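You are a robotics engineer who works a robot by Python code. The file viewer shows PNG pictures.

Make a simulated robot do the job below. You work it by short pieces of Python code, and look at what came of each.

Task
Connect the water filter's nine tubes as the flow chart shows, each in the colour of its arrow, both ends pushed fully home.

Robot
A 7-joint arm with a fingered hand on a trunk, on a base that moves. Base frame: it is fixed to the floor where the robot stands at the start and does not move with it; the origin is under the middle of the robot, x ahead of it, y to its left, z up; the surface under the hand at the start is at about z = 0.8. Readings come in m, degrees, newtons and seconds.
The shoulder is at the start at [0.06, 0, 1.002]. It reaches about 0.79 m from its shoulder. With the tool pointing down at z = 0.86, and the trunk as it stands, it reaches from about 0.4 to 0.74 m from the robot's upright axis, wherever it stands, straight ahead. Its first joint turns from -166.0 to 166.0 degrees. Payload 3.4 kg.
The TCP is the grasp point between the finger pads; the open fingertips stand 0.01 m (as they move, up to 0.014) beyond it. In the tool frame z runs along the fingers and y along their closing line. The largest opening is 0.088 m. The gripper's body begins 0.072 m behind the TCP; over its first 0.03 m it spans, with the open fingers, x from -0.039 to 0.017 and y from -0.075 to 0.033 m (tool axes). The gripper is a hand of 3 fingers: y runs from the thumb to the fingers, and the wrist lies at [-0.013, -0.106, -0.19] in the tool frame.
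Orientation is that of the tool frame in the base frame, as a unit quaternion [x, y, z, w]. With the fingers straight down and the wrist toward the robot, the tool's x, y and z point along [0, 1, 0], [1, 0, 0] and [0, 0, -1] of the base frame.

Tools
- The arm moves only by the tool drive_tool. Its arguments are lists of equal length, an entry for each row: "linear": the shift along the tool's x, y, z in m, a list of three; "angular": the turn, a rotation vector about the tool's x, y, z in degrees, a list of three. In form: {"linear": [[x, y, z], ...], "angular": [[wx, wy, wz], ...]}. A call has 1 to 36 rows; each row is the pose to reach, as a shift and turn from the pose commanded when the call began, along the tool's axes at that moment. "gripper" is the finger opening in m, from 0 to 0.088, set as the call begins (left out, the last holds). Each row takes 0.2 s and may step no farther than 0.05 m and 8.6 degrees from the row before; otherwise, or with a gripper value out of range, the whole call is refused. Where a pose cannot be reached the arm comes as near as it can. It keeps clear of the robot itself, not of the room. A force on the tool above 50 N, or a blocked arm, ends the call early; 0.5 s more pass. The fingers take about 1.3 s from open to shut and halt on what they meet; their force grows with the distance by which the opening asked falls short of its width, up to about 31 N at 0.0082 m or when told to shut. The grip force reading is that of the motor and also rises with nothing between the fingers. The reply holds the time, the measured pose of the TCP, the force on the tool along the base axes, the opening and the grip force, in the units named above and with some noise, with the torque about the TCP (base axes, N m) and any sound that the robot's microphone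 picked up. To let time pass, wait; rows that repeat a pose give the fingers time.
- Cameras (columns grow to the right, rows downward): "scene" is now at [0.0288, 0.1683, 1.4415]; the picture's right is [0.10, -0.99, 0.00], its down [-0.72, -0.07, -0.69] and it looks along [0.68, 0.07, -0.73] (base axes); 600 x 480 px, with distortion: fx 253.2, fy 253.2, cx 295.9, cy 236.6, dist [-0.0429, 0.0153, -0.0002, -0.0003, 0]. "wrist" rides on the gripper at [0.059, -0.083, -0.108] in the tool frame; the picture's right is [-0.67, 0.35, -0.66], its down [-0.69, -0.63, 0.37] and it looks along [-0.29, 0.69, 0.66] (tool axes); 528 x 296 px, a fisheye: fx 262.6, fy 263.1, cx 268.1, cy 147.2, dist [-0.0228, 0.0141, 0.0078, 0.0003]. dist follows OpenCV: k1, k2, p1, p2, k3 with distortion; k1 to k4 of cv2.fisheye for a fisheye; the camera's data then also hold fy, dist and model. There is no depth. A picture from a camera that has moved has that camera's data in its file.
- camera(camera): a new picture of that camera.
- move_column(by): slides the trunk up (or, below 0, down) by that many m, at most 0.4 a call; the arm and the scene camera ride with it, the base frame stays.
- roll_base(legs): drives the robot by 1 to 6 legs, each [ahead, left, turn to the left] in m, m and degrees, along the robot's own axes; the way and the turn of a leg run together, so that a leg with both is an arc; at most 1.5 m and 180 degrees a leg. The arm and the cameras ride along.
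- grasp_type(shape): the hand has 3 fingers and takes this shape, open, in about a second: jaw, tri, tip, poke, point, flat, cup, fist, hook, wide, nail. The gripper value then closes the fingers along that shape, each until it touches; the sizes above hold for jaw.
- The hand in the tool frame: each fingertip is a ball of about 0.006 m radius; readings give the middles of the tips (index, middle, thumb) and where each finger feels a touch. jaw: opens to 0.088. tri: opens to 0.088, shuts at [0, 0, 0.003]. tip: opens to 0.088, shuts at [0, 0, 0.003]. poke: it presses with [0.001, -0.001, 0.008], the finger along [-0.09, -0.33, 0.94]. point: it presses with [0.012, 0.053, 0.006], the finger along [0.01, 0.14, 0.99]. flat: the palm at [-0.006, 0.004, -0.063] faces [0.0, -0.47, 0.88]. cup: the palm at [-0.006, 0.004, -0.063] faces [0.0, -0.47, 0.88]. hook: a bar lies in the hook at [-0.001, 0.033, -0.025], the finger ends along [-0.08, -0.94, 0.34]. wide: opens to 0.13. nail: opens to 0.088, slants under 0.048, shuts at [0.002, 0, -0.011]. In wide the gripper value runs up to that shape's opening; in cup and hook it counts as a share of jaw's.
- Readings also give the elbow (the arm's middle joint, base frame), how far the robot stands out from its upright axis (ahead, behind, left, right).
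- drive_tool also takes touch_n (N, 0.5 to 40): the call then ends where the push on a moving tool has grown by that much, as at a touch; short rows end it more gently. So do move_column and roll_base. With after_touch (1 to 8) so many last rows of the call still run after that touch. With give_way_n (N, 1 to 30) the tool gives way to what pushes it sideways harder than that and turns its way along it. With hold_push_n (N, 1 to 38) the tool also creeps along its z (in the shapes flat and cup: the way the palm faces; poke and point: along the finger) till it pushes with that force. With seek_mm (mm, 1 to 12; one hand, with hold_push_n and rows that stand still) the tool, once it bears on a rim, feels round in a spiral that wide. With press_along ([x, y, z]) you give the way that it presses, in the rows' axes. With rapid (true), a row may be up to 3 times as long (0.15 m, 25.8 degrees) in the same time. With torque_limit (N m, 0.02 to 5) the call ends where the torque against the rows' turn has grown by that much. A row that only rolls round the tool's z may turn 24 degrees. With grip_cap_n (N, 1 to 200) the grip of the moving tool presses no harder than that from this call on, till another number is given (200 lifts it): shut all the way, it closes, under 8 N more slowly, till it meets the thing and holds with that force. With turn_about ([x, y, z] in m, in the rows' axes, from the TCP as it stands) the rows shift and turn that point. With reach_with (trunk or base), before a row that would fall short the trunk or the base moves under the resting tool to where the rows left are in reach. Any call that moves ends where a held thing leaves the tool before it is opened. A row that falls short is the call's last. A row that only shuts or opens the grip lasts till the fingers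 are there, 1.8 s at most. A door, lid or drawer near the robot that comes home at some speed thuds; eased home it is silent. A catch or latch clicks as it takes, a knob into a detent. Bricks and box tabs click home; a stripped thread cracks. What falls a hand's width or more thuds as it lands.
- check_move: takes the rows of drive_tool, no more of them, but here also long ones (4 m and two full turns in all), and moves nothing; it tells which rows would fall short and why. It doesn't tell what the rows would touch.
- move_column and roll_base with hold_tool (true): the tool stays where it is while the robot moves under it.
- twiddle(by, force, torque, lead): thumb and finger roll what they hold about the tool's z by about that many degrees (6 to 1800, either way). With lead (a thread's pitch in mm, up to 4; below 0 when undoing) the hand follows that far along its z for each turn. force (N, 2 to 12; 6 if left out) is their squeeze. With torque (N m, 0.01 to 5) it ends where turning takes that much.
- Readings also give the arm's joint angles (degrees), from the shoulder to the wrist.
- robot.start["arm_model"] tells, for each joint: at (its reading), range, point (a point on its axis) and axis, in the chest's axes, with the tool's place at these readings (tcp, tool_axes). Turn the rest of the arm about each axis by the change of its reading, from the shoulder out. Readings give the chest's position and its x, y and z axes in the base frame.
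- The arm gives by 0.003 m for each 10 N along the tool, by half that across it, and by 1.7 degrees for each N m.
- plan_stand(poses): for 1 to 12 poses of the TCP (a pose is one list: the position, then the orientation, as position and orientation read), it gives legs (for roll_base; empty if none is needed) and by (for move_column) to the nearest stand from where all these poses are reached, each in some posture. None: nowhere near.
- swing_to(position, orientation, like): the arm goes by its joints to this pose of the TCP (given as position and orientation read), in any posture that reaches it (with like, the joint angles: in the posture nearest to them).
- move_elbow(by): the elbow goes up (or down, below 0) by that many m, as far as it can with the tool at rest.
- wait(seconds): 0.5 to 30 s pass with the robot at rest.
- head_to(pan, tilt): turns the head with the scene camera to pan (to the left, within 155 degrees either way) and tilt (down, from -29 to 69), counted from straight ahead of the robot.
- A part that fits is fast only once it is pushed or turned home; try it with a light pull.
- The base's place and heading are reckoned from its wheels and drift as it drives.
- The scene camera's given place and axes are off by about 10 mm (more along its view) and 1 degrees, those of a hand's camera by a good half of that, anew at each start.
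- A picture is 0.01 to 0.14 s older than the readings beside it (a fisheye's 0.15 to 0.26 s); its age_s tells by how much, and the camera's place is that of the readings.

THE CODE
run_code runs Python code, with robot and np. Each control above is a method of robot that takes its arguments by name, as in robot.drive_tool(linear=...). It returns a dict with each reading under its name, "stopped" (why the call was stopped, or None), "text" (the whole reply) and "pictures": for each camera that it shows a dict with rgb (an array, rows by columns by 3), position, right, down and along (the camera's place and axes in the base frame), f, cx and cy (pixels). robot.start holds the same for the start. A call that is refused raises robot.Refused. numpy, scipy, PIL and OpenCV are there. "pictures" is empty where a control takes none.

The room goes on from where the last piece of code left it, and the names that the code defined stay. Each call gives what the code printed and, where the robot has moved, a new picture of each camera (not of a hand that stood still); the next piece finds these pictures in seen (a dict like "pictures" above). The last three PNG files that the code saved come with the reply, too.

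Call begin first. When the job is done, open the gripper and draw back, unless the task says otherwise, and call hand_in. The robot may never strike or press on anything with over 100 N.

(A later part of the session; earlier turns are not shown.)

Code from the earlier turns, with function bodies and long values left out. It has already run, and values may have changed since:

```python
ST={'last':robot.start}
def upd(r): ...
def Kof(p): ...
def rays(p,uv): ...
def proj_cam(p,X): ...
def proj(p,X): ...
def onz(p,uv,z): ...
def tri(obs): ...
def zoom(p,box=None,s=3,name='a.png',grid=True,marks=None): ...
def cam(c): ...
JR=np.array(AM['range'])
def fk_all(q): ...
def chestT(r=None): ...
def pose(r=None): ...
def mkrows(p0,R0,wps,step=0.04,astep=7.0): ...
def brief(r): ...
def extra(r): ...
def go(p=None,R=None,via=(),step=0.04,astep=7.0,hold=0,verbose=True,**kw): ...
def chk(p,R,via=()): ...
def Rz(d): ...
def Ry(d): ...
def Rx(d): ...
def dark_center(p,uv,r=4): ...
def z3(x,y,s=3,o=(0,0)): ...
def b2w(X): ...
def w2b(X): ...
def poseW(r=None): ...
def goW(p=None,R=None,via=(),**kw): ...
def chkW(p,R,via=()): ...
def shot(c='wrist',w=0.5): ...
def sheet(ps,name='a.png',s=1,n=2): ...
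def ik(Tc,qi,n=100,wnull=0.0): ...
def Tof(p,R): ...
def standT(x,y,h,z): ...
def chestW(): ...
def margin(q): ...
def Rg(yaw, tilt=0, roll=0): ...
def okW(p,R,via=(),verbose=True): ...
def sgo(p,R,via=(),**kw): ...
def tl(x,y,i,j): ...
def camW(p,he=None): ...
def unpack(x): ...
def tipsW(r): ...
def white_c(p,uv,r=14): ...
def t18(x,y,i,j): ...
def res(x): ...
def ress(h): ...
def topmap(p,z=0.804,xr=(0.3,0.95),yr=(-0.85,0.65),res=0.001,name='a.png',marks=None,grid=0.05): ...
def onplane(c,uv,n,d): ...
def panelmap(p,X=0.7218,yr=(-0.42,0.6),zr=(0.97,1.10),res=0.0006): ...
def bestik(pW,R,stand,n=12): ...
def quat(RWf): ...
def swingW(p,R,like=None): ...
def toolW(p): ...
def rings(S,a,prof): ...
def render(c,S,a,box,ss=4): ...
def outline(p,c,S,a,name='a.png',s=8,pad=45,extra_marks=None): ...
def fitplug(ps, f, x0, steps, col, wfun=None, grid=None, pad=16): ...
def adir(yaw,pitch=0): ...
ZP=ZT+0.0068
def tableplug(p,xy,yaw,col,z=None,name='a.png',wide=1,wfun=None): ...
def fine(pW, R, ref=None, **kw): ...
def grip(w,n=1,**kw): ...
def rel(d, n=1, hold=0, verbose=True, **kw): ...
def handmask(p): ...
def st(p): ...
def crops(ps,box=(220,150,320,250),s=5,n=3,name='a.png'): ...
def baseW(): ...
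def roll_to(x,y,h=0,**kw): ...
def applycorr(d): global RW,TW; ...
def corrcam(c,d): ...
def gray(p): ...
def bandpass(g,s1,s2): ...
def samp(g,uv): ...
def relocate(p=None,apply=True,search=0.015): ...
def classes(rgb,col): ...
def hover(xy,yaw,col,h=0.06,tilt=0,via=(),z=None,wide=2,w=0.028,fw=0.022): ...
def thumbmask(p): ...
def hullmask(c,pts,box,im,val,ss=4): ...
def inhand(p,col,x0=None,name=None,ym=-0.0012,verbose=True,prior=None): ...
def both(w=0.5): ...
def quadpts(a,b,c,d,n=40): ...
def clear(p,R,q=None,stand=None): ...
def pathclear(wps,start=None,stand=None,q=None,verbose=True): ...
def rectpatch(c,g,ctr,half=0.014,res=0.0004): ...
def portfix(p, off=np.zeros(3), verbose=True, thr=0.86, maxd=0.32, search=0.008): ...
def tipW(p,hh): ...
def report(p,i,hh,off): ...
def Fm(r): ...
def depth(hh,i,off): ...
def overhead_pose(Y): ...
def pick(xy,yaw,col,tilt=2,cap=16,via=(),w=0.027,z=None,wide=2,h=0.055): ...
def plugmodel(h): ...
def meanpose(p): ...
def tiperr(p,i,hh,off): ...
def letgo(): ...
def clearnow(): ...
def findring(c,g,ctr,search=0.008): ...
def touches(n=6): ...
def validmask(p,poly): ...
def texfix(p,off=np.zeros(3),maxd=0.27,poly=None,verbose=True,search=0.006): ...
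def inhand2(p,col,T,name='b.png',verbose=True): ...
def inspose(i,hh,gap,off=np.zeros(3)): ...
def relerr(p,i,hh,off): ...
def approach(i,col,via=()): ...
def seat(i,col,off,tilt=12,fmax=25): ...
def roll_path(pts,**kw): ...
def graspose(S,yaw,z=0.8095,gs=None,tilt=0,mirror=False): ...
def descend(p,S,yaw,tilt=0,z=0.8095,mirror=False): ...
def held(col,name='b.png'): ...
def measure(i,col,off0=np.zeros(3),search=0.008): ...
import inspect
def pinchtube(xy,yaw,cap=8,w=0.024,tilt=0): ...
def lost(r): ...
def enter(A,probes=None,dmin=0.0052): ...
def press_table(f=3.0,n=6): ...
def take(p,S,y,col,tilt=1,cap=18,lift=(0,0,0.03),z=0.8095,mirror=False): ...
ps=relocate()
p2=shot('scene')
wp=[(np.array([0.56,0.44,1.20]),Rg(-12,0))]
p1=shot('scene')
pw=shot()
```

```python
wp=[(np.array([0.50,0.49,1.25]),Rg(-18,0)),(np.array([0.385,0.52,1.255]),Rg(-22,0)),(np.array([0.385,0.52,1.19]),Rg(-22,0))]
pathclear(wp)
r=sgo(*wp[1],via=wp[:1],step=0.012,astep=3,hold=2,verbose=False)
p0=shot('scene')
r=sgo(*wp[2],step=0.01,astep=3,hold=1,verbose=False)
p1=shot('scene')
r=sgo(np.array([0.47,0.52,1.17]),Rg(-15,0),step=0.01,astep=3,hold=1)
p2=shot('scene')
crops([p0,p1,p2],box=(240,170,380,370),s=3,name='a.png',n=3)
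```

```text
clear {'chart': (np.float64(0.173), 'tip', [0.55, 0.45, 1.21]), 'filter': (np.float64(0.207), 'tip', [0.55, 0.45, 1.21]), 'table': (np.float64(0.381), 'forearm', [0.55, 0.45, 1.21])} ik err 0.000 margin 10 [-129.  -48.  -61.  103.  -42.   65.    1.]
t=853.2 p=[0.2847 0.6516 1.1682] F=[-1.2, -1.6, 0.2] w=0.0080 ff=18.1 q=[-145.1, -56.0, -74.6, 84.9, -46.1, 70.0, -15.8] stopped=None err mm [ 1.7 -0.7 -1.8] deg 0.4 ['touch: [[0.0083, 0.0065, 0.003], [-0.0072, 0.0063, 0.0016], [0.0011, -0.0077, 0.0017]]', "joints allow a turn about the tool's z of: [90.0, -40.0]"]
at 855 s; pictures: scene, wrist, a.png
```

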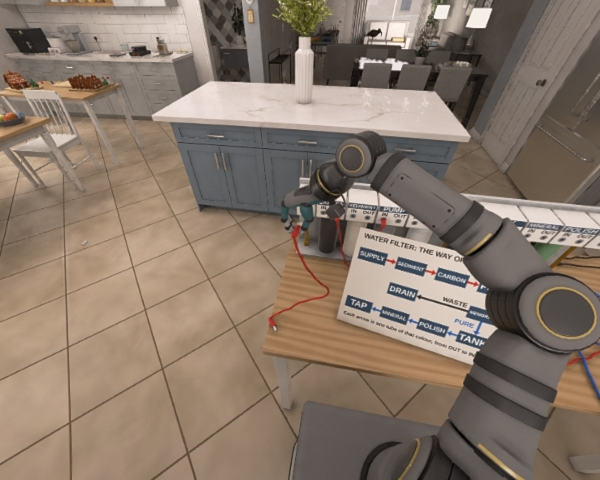

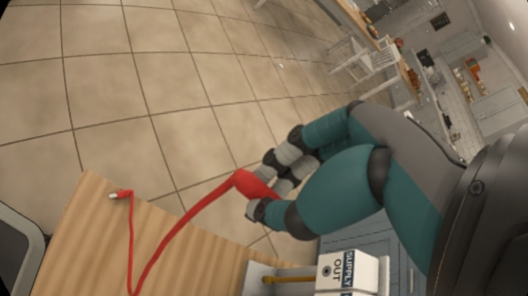

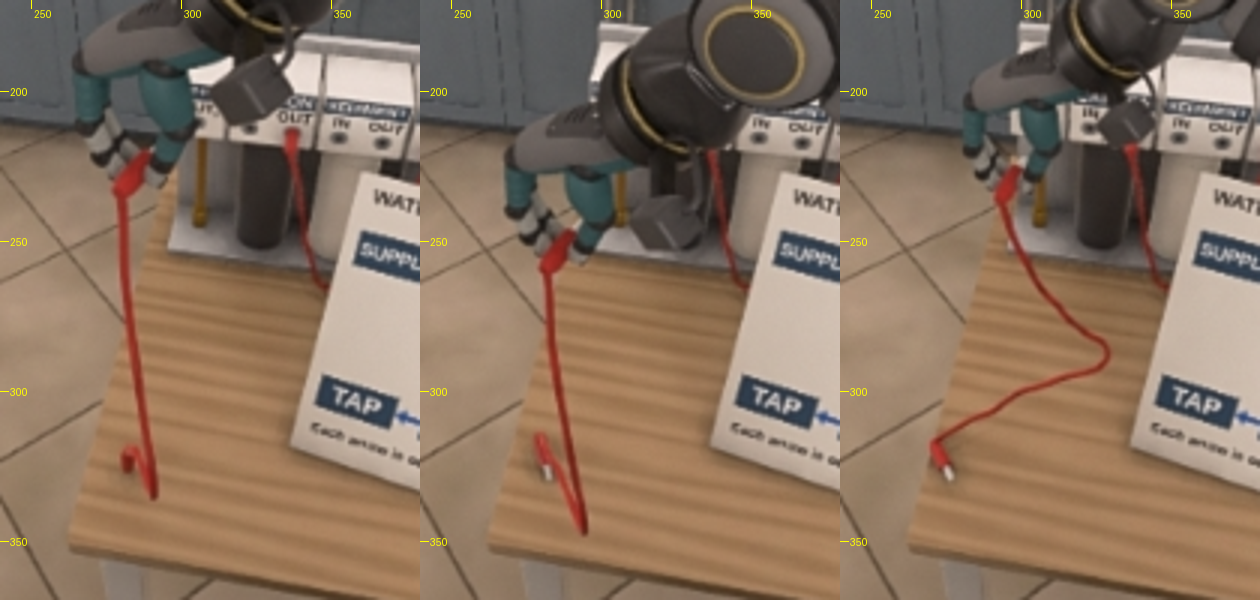

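```python
r=sgo(np.array([0.555,0.46,1.165]),Rg(-8,0),step=0.01,astep=3,hold=1)
p2=shot('scene')
r=sgo(np.array([0.55,0.476,1.11]),Rg(-4,0),step=0.01,astep=3,hold=1)
p3=shot('scene')
crops([p2,p3],box=(240,170,380,370),s=3,name='a.png',n=2)
topmap(p3,z=0.806,xr=(0.32,0.72),yr=(0.3,0.65),res=0.0007,name='b.png')
```

```text
t=858.9 p=[0.3841 0.624  1.1659] F=[0.2, -0.6, -1.4] w=0.0080 ff=18.5 q=[-154.5, -62.6, -79.9, 58.4, -46.0, 83.6, -39.4] stopped=None err mm [1.1 0.3 0.9] deg 0.2 ['touch: [[0.007, 0.0063, 0.0031], [-0.0074, 0.0065, 0.002], [0.001, -0.008, 0.0018]]', "joints allow a turn about the tool's z of: [110.0, -10.0]"]
t=862.9 p=[0.3708 0.6369 1.1085] F=[-0.3, 0.5, -1.3] w=0.0080 ff=17.6 q=[-152.1, -67.4, -82.0, 68.3, -47.4, 76.9, -41.1] stopped=None err mm [-2.2 -0.2 -1.5] deg 0.3 ['touch: [[0.0083, 0.0047, 0.0023], [-0.0076, 0.0058, 0.002], [0.0009, -0.0082, 0.0025]]', "joints allow a turn about the tool's z of: [110.0, -20.0]"]
at 865 s; pictures: scene, wrist, a.png, b.png
```

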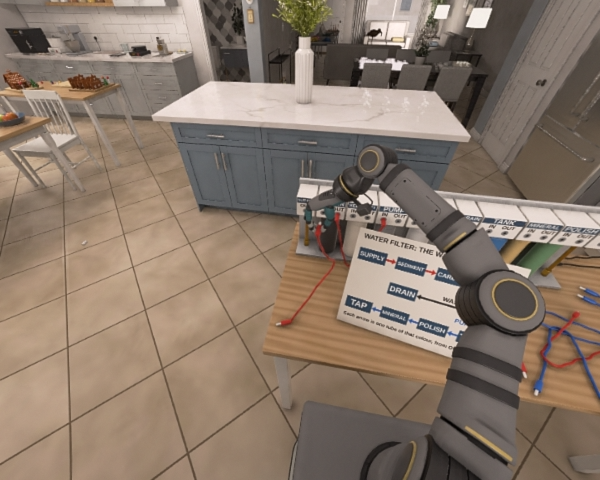

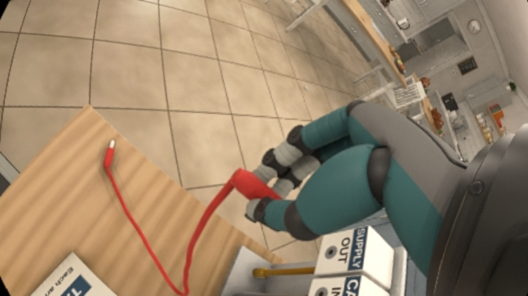

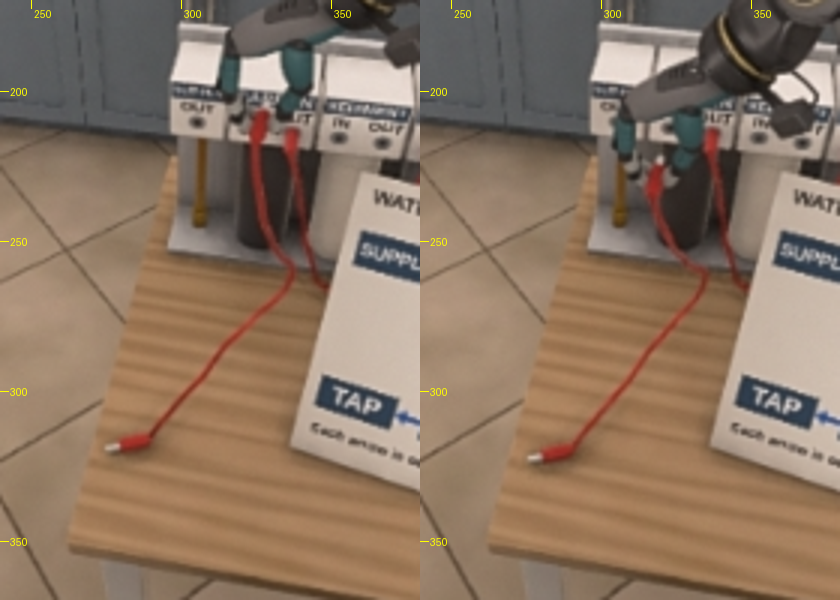

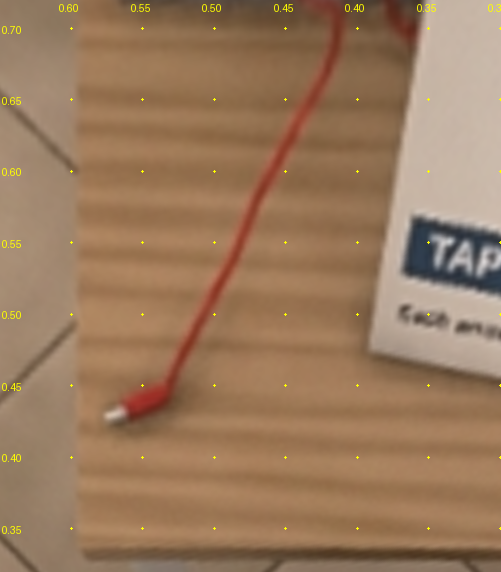

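```python
r=sgo(np.array([0.545,0.476,1.15]),Rg(-4,0),step=0.01,astep=3,hold=1,verbose=False)
roll_to(0.155,0.275,0,touch_n=8)
p3=relocate(); zoom(p3,(220,170,400,420),s=3,name='c.png'); print(poseW()[0])
A=approach(1,'r')
```

```text
base [0.1599 0.2746 0.1475] stopped None ['touch: [[0.0086, 0.006, 0.0029], [-0.0081, 0.0054, 0.0029], [0.0022, -0.0076, 0.0013]]'] w 0.0079
relocate [-0.0014  0.0003 -0.0274] scores [ 0.    0.    0.97  0.95  0.25 -0.12  0.39  0.95  0.94  0.95  0.79  0.96]
base [0.1582 0.2748 0.12  ]
[0.6698 0.4831 1.1514]
clear {'chart': (np.float64(0.056), 'camera', [0.66, 0.48, 1.03]), 'filter': (np.float64(0.043), 'palm', [0.66, 0.48, 1.03]), 'table': (np.float64(0.232), 'thumb', [0.66, 0.48, 1.03])} ik err 0.000 margin 9 [-146.  -75.  -86.   82.  -50.   69.  -45.]
  texfix mm [ 3.8 -2.4  0.1] n 2021 rms 0.47
  ring mm [ 3.8 -2.   0.2] 0.97
  in hand: shoulder -13.0 z 3.8 pitch 0.7 kink -106 | touch y -0.9 z 2.7 yaw -3.5 pitch 3.2 tip [-28.9   0.9   3.5] loss 14
at 881 s; pictures: scene, wrist, c.png, b.png, a.png
```

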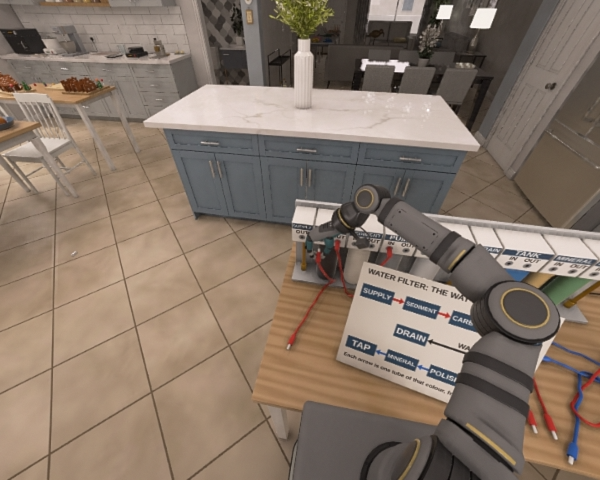

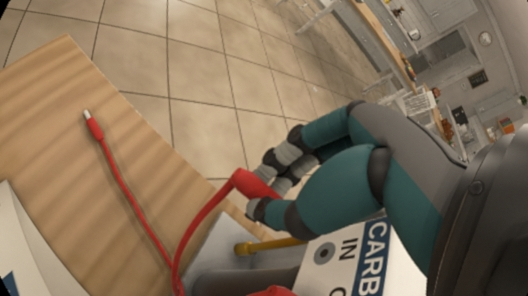

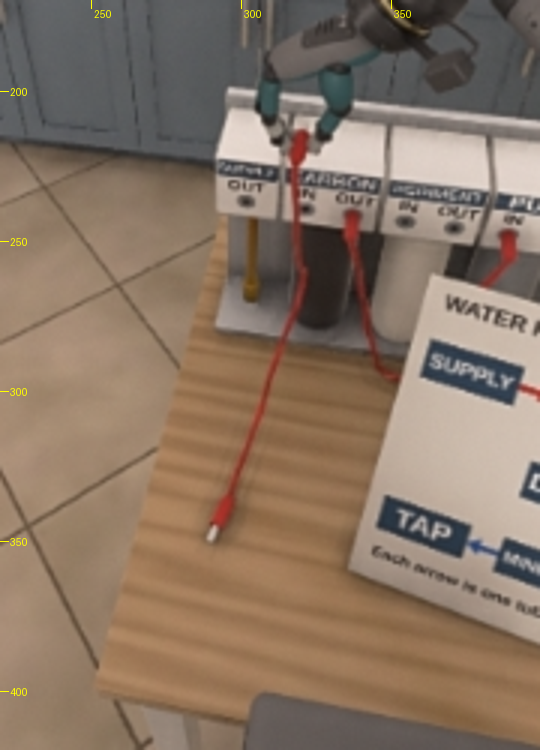

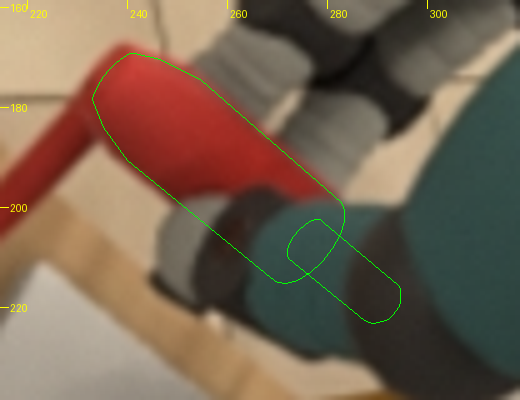

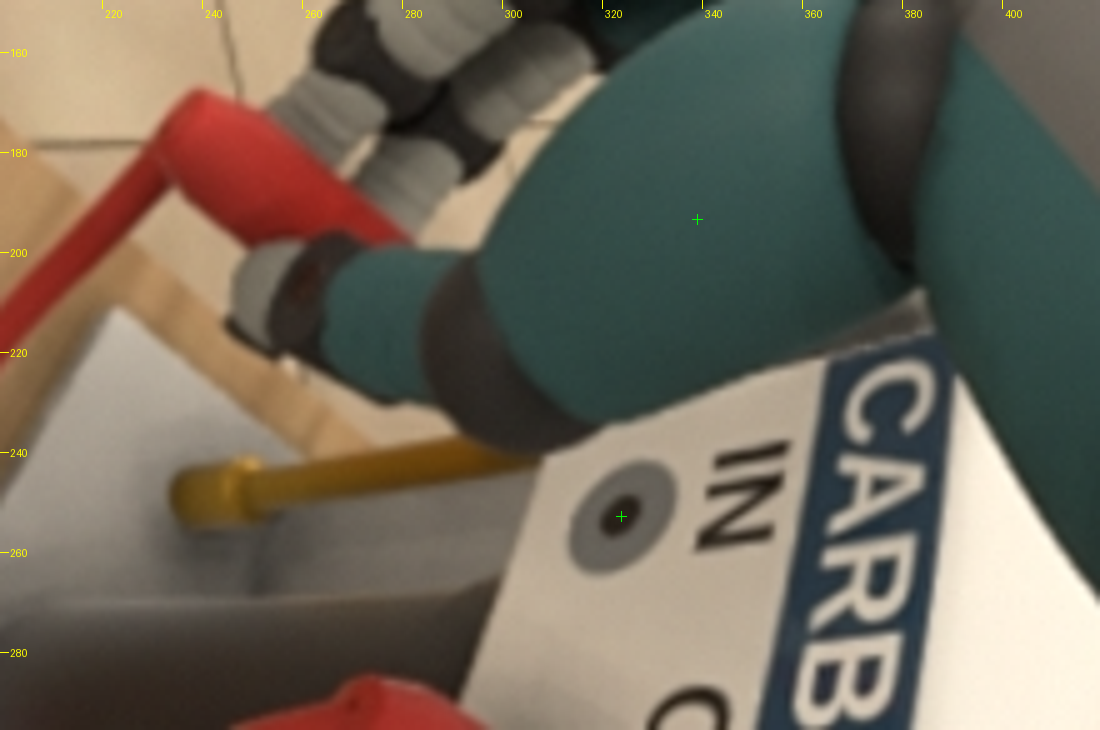

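```python
ok=enter(A); print(ok)
```

```text
probe [ 1.2 -0.5] tip-port [1.5 1.7 0. ] [-0.6 -0.1 -0.2] touch w 0.0081
  probe [ 2.6 -2.3] tip-port [ 6.7  2.2 -2.3] [-1.5  0.1 -0.6] touch w 0.0081
    6.8 [-2.7  0.3 -0.1] ;    7.6 [-4.   1.4 -0.7] ;    8.9 [-4.3  0.8 -0.3] ;    9.6 [-4.7 -0.6  0.1] ;    11.2 [-5.8 -1.1 -0.8] ;    11.7 [-7.9 -1.7 -0.7] ;
  final tip-port [11.6  2.  -2.3] w 0.0076
True
at 904 s; pictures: scene, wrist, c.png
```

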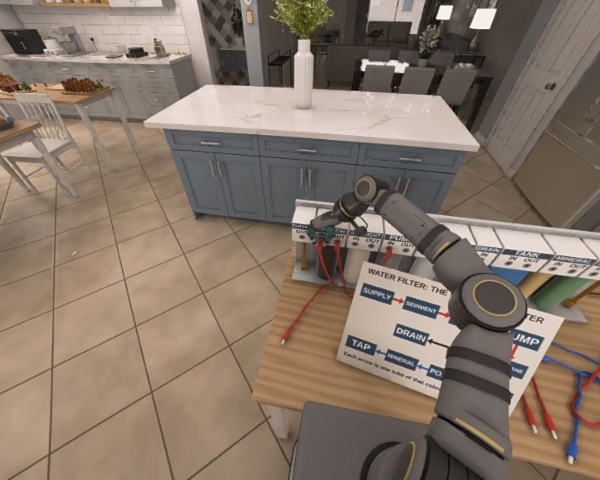

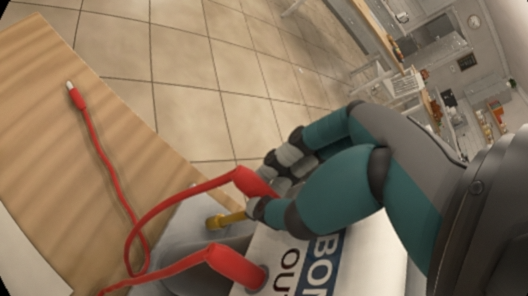

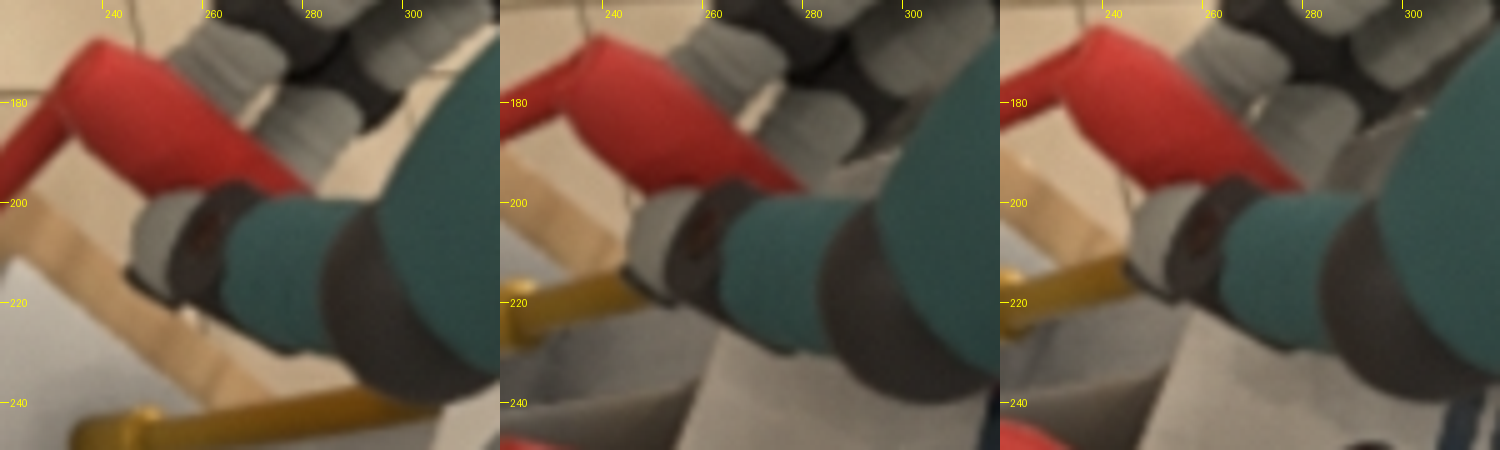

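```python
src=inspect.getsource(seat).replace("    upd(robot.drive_tool(linear=[[0,0,0]]*2,angular=[[0,0,0]]*2,gripper=0.0,grip_cap_n=15))","    upd(robot.drive_tool(linear=[[0,0,0]]*2,angular=[[0,0,0]]*2,gripper=0.010,grip_cap_n=12))\n    r=upd(robot.drive_tool(linear=[[0,0,0]]*2,angular=[[0,0,0]]*2,gripper=0.0,grip_cap_n=12)); print('  tips',r['fingertips'])")
exec(src); SEATSRC=src
letgo()
pw=shot(); zoom(pw,(180,130,380,296),s=4,name='a.png')
```

```text
at 909 s; pictures: scene, wrist, a.png
```

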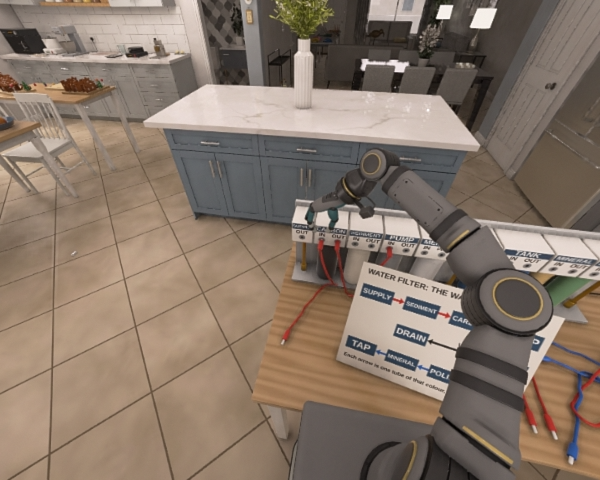

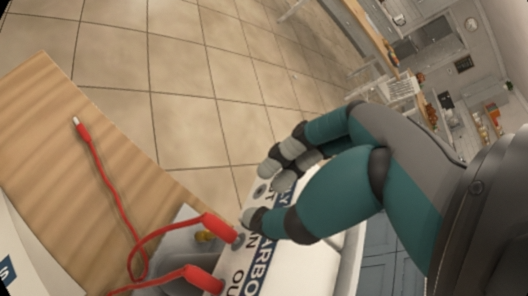

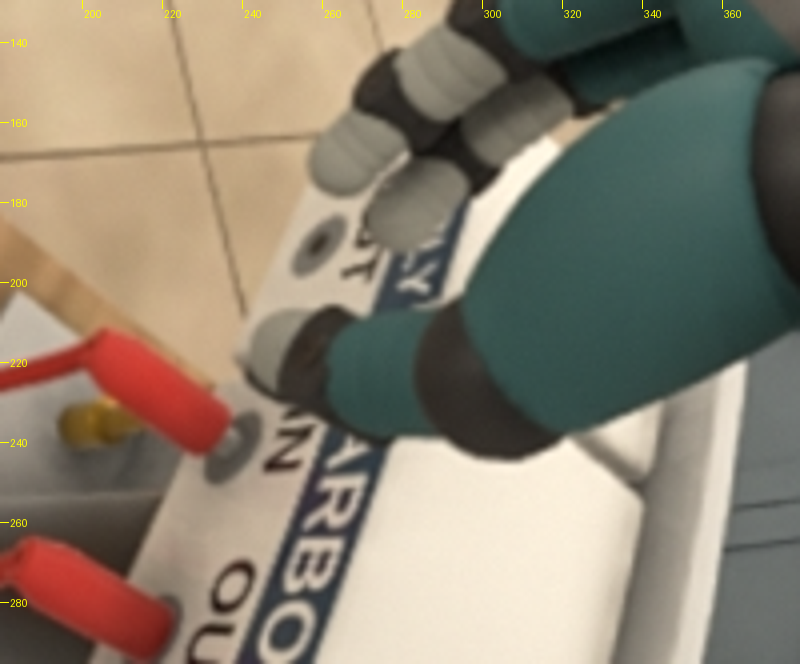

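```python
seat(1,'r',A['off'])
```

```text
tips [[0.0007, 0.0036, 0.0027], [-0.0084, -0.0028, -0.0446], [-0.0015, -0.0033, 0.0015]]
clear {'chart': (np.float64(0.037), 'camera', [0.69, 0.47, 1.03]), 'filter': (np.float64(0.015), 'tip', [0.69, 0.47, 1.03]), 'table': (np.float64(0.23), 'thumb', [0.67, 0.47, 1.03])} ik err 0.000 margin 15 [-144.  -69.  -92.   84.  -50.   57.  -52.]
  texfix mm [ 4.3 -1.9 -1.4] n 1038 rms 0.48
  to axis [ -0.1  -0.1 -19.4]
  contact at [-0.0489  0.0003  0.0022] touch
0.4:3  1.0:4  2.9:8  3.2:9  3.7:11  7.0:13  6.1:15  8.2:10 ['heard: snap'] 9.5:11  9.6:13  9.9:15  10.0:17  11.1:20  11.3:22  10.0:24  12.3:24  12.6:27  
  F [-27.3  -4.6  -0.5] SNAP
at 936 s; pictures: scene, wrist, c.png
```

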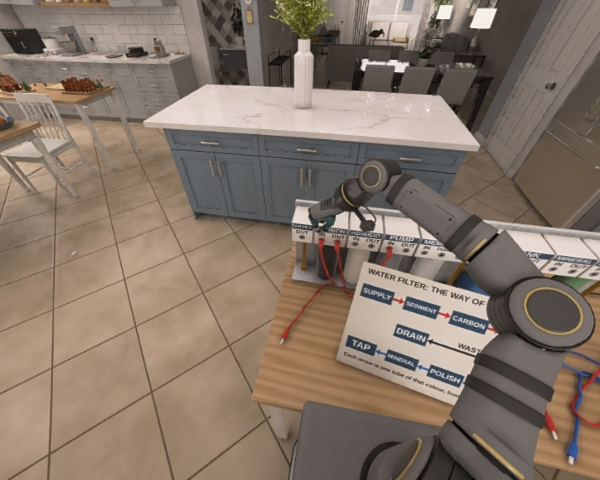

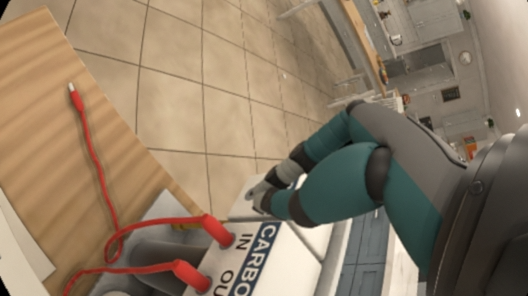

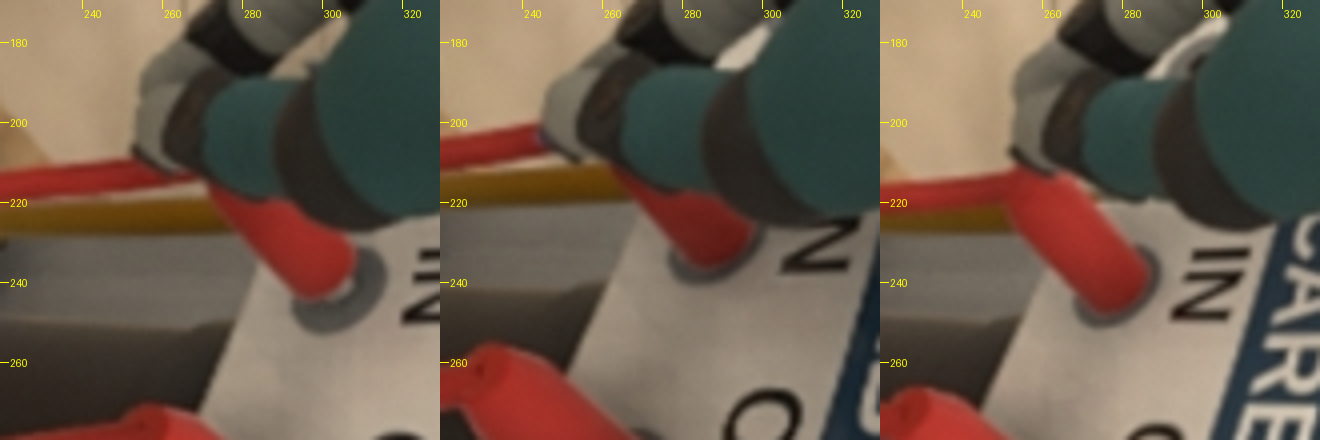

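```python
rel([-0.01,0,0.04],2,verbose=False)
upd(robot.grasp_type(shape='tri')); grip(0.024,1,grip_cap_n=18)
ps=shot('scene'); S0=onz(camW(ps),np.array([[283.0,339.0],[288.5,328]]),0.806); print(S0)
roll_path([(0.0,0.275),(0.0,0.55)])
r=upd(robot.head_to(pan=-10,tilt=45))
ps=relocate()
topmap(ps,z=0.806,xr=(0.32,0.72),yr=(0.3,0.65),res=0.0007,name='b.png')
gp,gR=graspose([0.44,0.545,ZP],-195,tilt=1)
wp=[(np.array([0.47,0.6,1.05]),Rg(-70,0)),(np.array([0.45,0.55,0.95]),Rg(-140,0)),(gp+[0,0,0.05],gR),(gp,gR)]
pathclear(wp); okW(*wp[-1],via=wp[:-1])
```

```text
t=940.3 p=[0.4823 0.6761 1.1397] F=[0.0, -0.2, -0.4] w=0.0232 ff=0.0 q=[-142.6, -57.8, -82.4, 79.2, -41.4, 67.4, -48.1] stopped=None [[0.0074, 0.0183, 0.0027], [-0.0068, 0.018, 0.003], [-0.0005, -0.0182, 0.0013]] ['mean force: [0.05, 0.05, 0.07]', "joints allow a turn about the tool's z of: [130.0, -30.0]"]
[[0.5054 0.5495 0.806 ]
 [0.5421 0.5404 0.806 ]]
base [-0.0095  0.2751 -0.2569] stopped None [] w 0.0236
base [ 0.0018  0.5571 -0.2025] stopped None [] w 0.0236
relocate [-0.0007 -0.0021 -0.3041] scores [ 0.92  0.94  0.94  0.97  0.97  0.94  0.85  0.08  0.06 -0.24  0.3   0.95]
base [ 0.0041  0.5546 -0.5067]
clear {'chart': (np.float64(0.115), 'finger', [0.45, 0.54, 0.81]), 'filter': (np.float64(0.167), 'camera', [0.45, 0.54, 0.86]), 'table': (np.float64(0.015), 'thumb', [0.45, 0.54, 0.81])} ik err 0.000 margin 16 [-47.  61. -41.  98.   6.  52. 116.]
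at 946 s; pictures: scene, wrist, b.png
```

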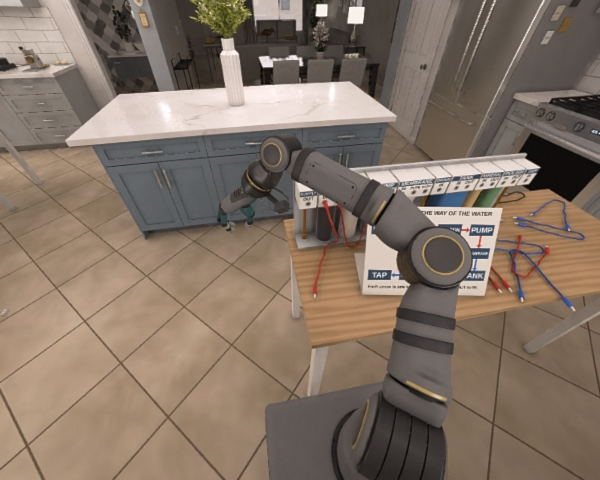

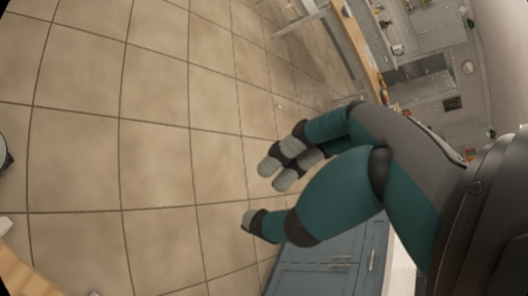

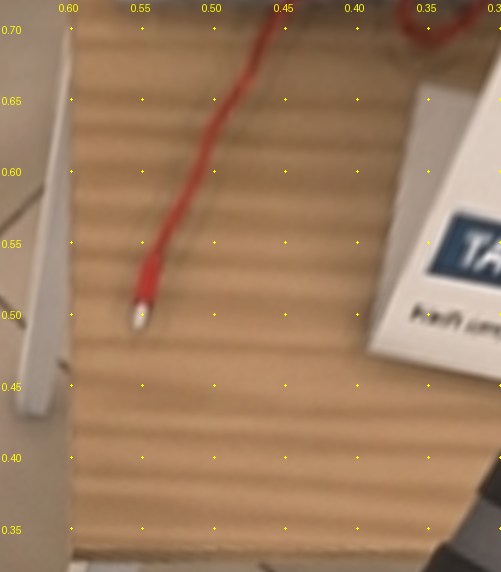

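```python
gp,gR=graspose([0.509,0.549,ZP],-192,tilt=1)
wp=[(np.array([0.50,0.65,1.05]),Rg(-70,0)),(np.array([0.50,0.57,0.95]),Rg(-140,0)),(gp+[0,0,0.05],gR),(gp,gR)]
pathclear(wp)
if okW(*wp[-1],via=wp[:-1]):
    p,S,y=hover((0.509,0.549),-192,'r',h=0.05,tilt=1,w=0.024,via=wp[:2])
```

```text
clear {'chart': (np.float64(0.114), 'finger', [0.52, 0.55, 0.81]), 'filter': (np.float64(0.109), 'camera', [0.52, 0.55, 0.86]), 'table': (np.float64(0.015), 'thumb', [0.52, 0.55, 0.81])} ik err 0.001 margin 0 [-164.  -70. -136.   77.  -75.   85.  149.]
NOT OK [0.5207 0.5465 0.8095] would fall short: row 11, 12 (row 11: joint 3, 5 at its end (1 is at the shoulder); short by 0.016 m and 161.0 degrees; another posture of the arm reaches the last pose; with reach_with the robot looks for a place from which the rows are in reach)
fingertips at the last pose, as now bent (base frame): [[0.33, 0.682, 0.806], [0.315, 0.68, 0.806], [0.318, 0.717, 0.807]]
at 946 s; pictures: scene, wrist
```

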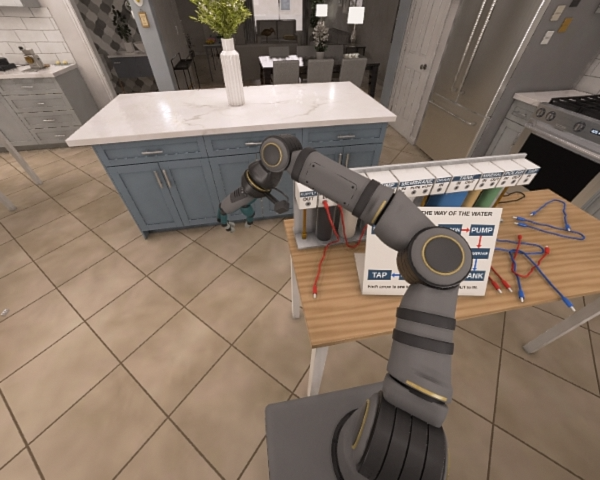

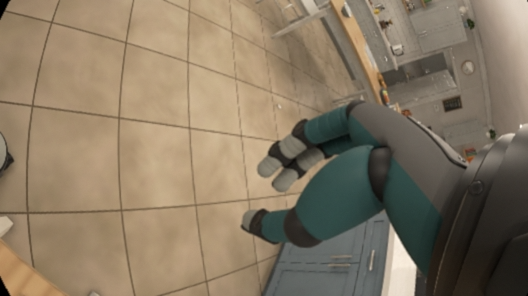

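```python
print(JR.tolist(), ST['last']['joint angles'])
tp,tR=np.array([0.42,0.72,1.12]),Rg(-80,0)
Si=np.linalg.inv(chestW())
q,e=ik(Si@Tof(tp,tR),[10,30,20,100,-30,60,30],wnull=0.3); print(q.round(0),e)
try: swingW(tp,tR,like=q)
except robot.Refused as ex: print(ex)
```

```text
[[-164.0, 164.0], [-84.0, 118.0], [-147.0, 147.0], [2.0, 147.0], [-164.0, 164.0], [-115.0, 115.0], [-172.0, 172.0]] [-142.6, -57.8, -82.4, 79.1, -41.4, 67.5, -48.1]
[  8. -14.  32. 118.  -2.  38.  16.] 1.3148184561177173e-05
t=950.3 p=[0.166  0.8273 1.1214] F=[-0.6, 0.5, -0.6] w=0.0236 ff=0.1 q=[4.7, -13.6, 29.1, 118.2, -4.1, 38.2, 17.8] stopped=None []
at 950 s; pictures: scene, wrist
```

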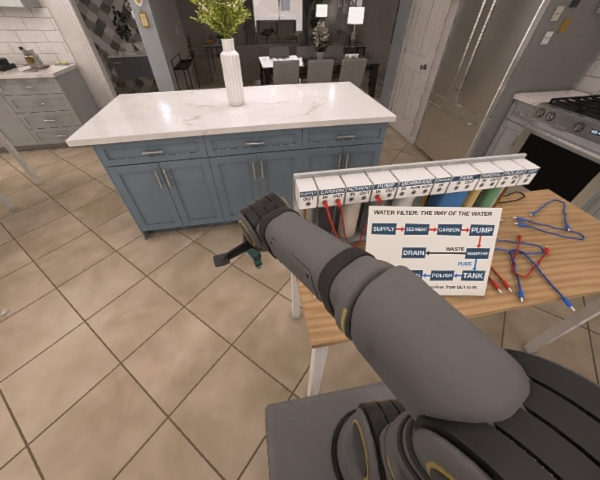

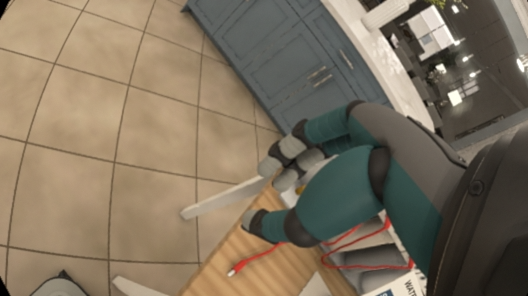

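```python
wp=[(np.array([0.52,0.62,1.0]),Rg(-110,0)),(np.array([0.52,0.57,0.93]),Rg(-160,0)),(gp+[0,0,0.05],gR),(gp,gR)]
pathclear(wp)
if okW(*wp[-1],via=wp[:-1]):
    p,S,y=hover((0.509,0.549),-192,'r',h=0.05,tilt=1,w=0.024,via=wp[:2])
```

```text
clear {'chart': (np.float64(0.114), 'finger', [0.52, 0.55, 0.81]), 'filter': (np.float64(0.109), 'camera', [0.52, 0.55, 0.86]), 'table': (np.float64(0.015), 'thumb', [0.52, 0.55, 0.81])} ik err 0.000 margin 28 [ -3.  61.  14.  77. -49.  71. 141.]
t=954.5 p=[0.3024 0.697  0.8562] F=[-0.8, 0.7, -0.6] w=0.0237 ff=0.1 q=[-1.2, 51.0, 16.6, 86.2, -48.5, 72.6, 142.3] stopped=None err mm [ 4.6  1.7 -3.3] deg 0.5 ["joints allow a turn about the tool's z of: [80.0, -360.0]"]
plug [0.5054 0.5517 0.8063] yaw -191.9 loss 279.8
at 955 s; pictures: scene, wrist, a.png
```

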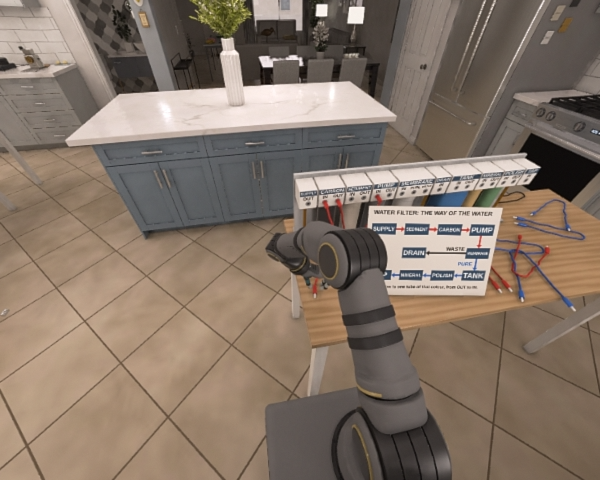

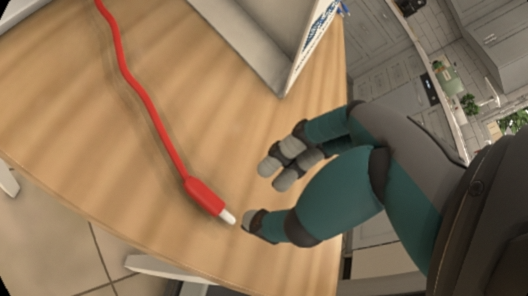

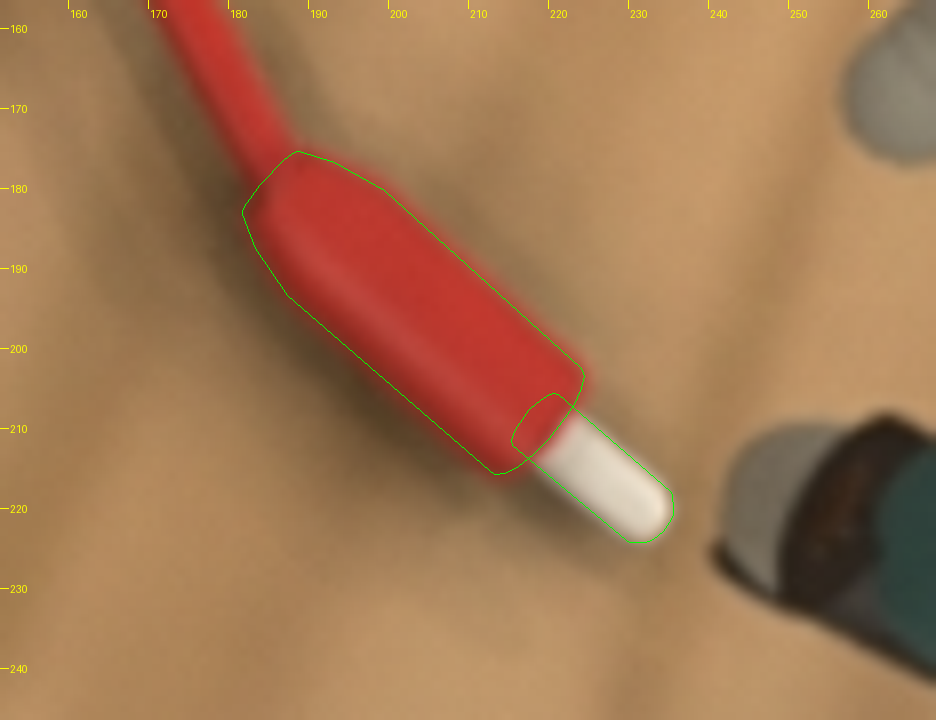

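```python
hh=take(p,S,y,'r',tilt=1,cap=18)
```

```text
{'chart': (0.117, 'finger'), 'filter': (0.125, 'camera'), 'table': (0.015, 'thumb')}
  lateral err [ 3.3 -1.4] h 0.0119
t=958.3 W=[0.5155 0.5514 0.8099] F=[ 0.5 -0.2  1.1] w=0.0248 ff=0.0 ['touch: [[0.0117, 0.0193, 0.0107], -, [0.0035, -0.0207, 0.0103]]', "stopped in row 6: the force on the tool changed by as much as was asked; the commanded pose now lies on the row's line, as far along as the tool got"]
  on table z 0.8107 Fz 3.7 [[0.0111, 0.0191, 0.0099], None, None]
  t=966.2 w=0.0097 ff=17.7 tip
  in hand: shoulder -11.3 z 3.8 pitch -0.1 kink 27 | touch y -1.4 z 2.8 yaw -2.2 pitch -5.7 tip [-27.3  -0.4   2.6] loss 5
at 966 s; pictures: scene, wrist, b.png
```

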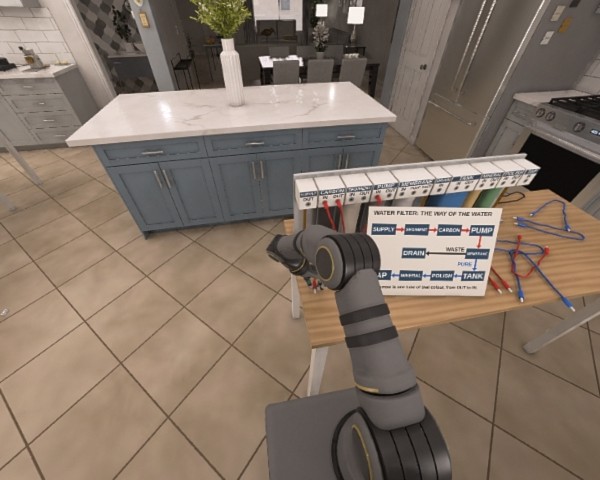

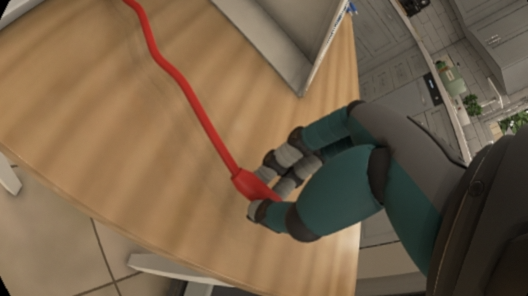

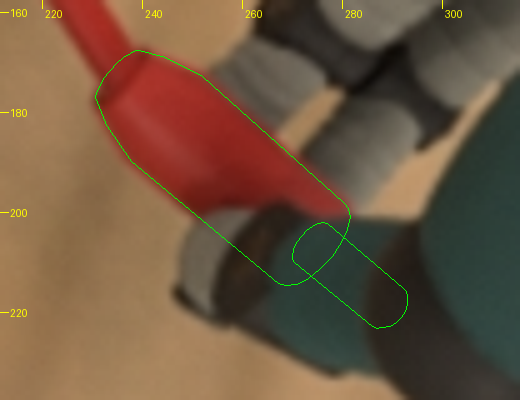

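```python
wp=[(np.array([0.52,0.54,1.0]),Rg(-170,0)),(np.array([0.55,0.52,1.12]),Rg(-120,0)),(np.array([0.56,0.50,1.14]),Rg(-40,0))]
pathclear(wp)
r=sgo(*wp[-1],via=wp[:-1],step=0.02,astep=5,hold=1)
hh=held('r')
```

```text
clear {'chart': (np.float64(0.121), 'finger', [0.52, 0.55, 0.86]), 'filter': (np.float64(0.12), 'camera', [0.52, 0.55, 0.86]), 'table': (np.float64(0.065), 'thumb', [0.52, 0.55, 0.86])} ik err 0.000 margin 33 [ 49.  34.  51.  69.   6.  67. -61.]
t=973.7 p=[0.3741 0.6698 1.139 ] F=[0.0, 0.4, 0.1] w=0.0089 ff=17.7 q=[49.5, 35.2, 52.3, 68.2, 4.0, 67.2, -59.2] stopped=None err mm [ 1.9  2.3 -1. ] deg 0.4 ['touch: [[0.0065, 0.0049, 0.0033], [-0.0068, 0.0059, 0.0022], [-0.0009, -0.0076, 0.0014]]', "joints allow a turn about the tool's z of: [160.0, -30.0]"]
  t=975.0 w=0.0089 ff=18.0 tip
  in hand: shoulder -11.8 z 4.2 pitch -1.7 kink -88 | touch y -1.6 z 2.8 yaw -1.3 pitch -5.7 tip [-27.8  -1.    2.2] loss 11
at 975 s; pictures: scene, wrist, b.png
```

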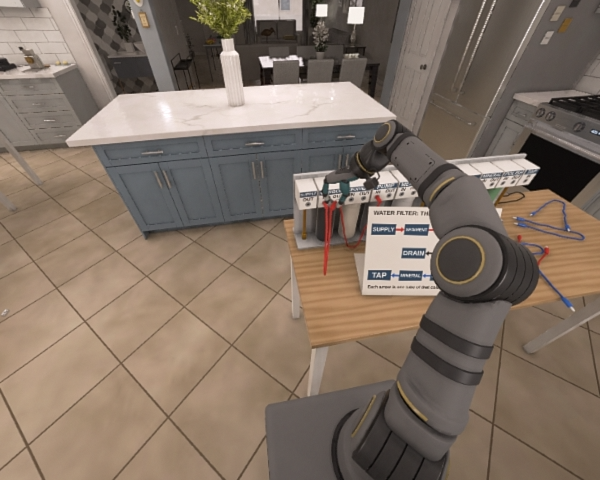

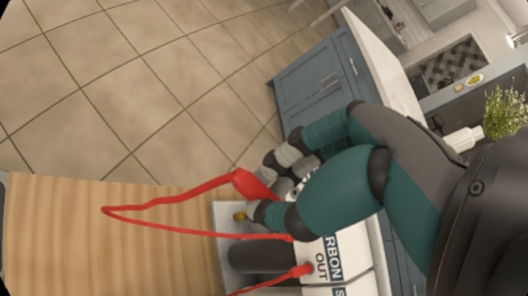

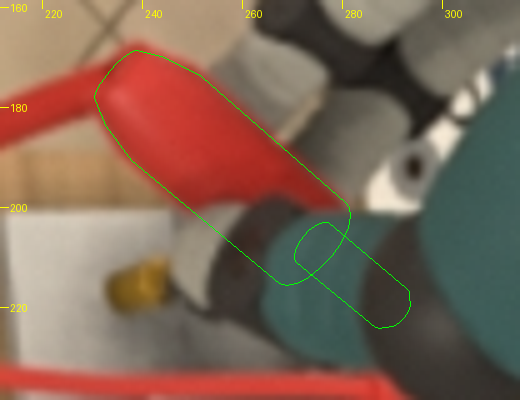

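```python
roll_to(0.03,0.24,0,hold_tool=True)
roll_to(0.15,0.22,0,hold_tool=True)
r=upd(robot.head_to(pan=5,tilt=45))
ps=relocate(); print(poseW()[0],ST['last']['joint angles'])
wp=[(np.array([0.675,0.47,1.13]),Rg(-10,0)),(np.array([0.68,0.36,1.11]),Rg(0,0))]
pathclear(wp)
r=sgo(*wp[-1],via=wp[:-1],step=0.02,astep=5,hold=1)
pp,R=inspose(4,hh,0.030); print(pp,clear(pp,R))
```

```text
base [0.0337 0.2397 0.6134] stopped None ['touch: [[0.0079, 0.0053, 0.0032], [-0.0067, 0.0059, 0.0034], [0.0019, -0.0077, 0.0025]]'] w 0.0085
base [0.1496 0.2185 0.0333] stopped None ['touch: [[0.0085, 0.0062, 0.0029], [-0.0061, 0.0068, 0.0031], [0.0007, -0.0082, 0.0018]]'] w 0.009
relocate [-0.0031  0.0025 -0.1414] scores [ 0.98  0.97  0.97  0.76  0.21  0.08 -0.26  0.09  0.08  0.57  0.51  0.34]
base [ 0.1472  0.2206 -0.1062]
[0.5608 0.5082 1.1392] [17.7, 3.4, 53.4, 100.7, 9.6, 41.7, -20.6]
clear {'chart': (np.float64(0.062), 'tip', [0.68, 0.36, 1.11]), 'filter': (np.float64(0.04), 'tip', [0.68, 0.36, 1.11]), 'table': (np.float64(0.306), 'upper', [0.68, 0.36, 1.11])} ik err 0.000 margin 39 [ 26.  44.  55.  63.   1.  76. -74.]
t=989.7 p=[0.5335 0.576  1.1081] F=[0.1, 0.5, 0.0] w=0.0090 ff=18.0 q=[25.4, 43.0, 53.4, 63.5, 2.5, 76.0, -74.9] stopped=None err mm [-1.   0.1 -1.9] deg 0.3 ['touch: [[0.0083, 0.0058, 0.0036], [-0.0071, 0.0062, 0.003], [0.0013, -0.008, 0.0017]]', "joints allow a turn about the tool's z of: [180.0, -30.0]"]
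[0.6641 0.3356 1.0261] {'chart': (np.float64(0.03267957019917865), 'finger'), 'filter': (np.float64(0.036973271254736706), 'palm'), 'table': (np.float64(0.23157139393684012), 'thumb')}
at 990 s; pictures: scene, wrist
```

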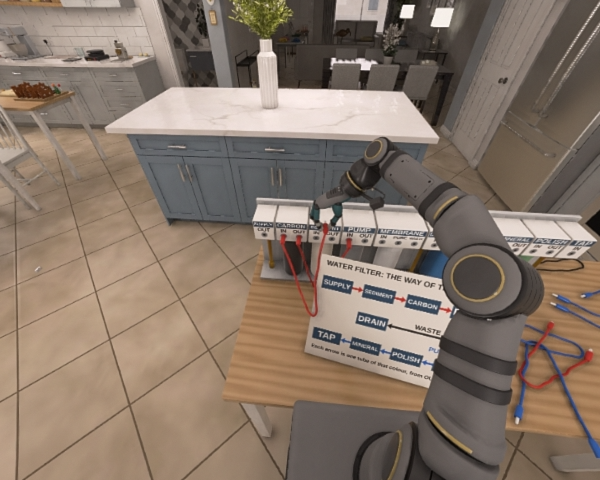

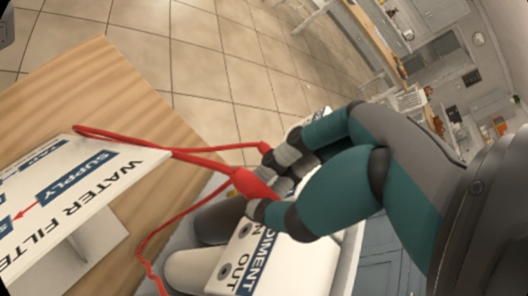

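```python
src=inspect.getsource(approach).replace("np.array([-0.016,-0.002,0.0035])","np.array([-0.013,-0.001,0.0035])")
exec(src); APPSRC=src
A=approach(4,'r')
```

```text
clear {'chart': (np.float64(0.029), 'finger', [0.66, 0.33, 1.03]), 'filter': (np.float64(0.041), 'palm', [0.66, 0.33, 1.03]), 'table': (np.float64(0.232), 'thumb', [0.66, 0.33, 1.03])} ik err 0.000 margin 43 [ 34.  44.  53.  81.   3.  64. -83.]
  texfix mm [ 1.7 -2.2 -0.5] n 1803 rms 0.27
  in hand: shoulder -11.2 z 4.0 pitch -3.3 kink -94 | touch y -1.6 z 2.2 yaw -1.7 pitch -13.7 tip [-27.1  -0.8   1.3] loss 79
at 996 s; pictures: scene, wrist, b.png, a.png
```

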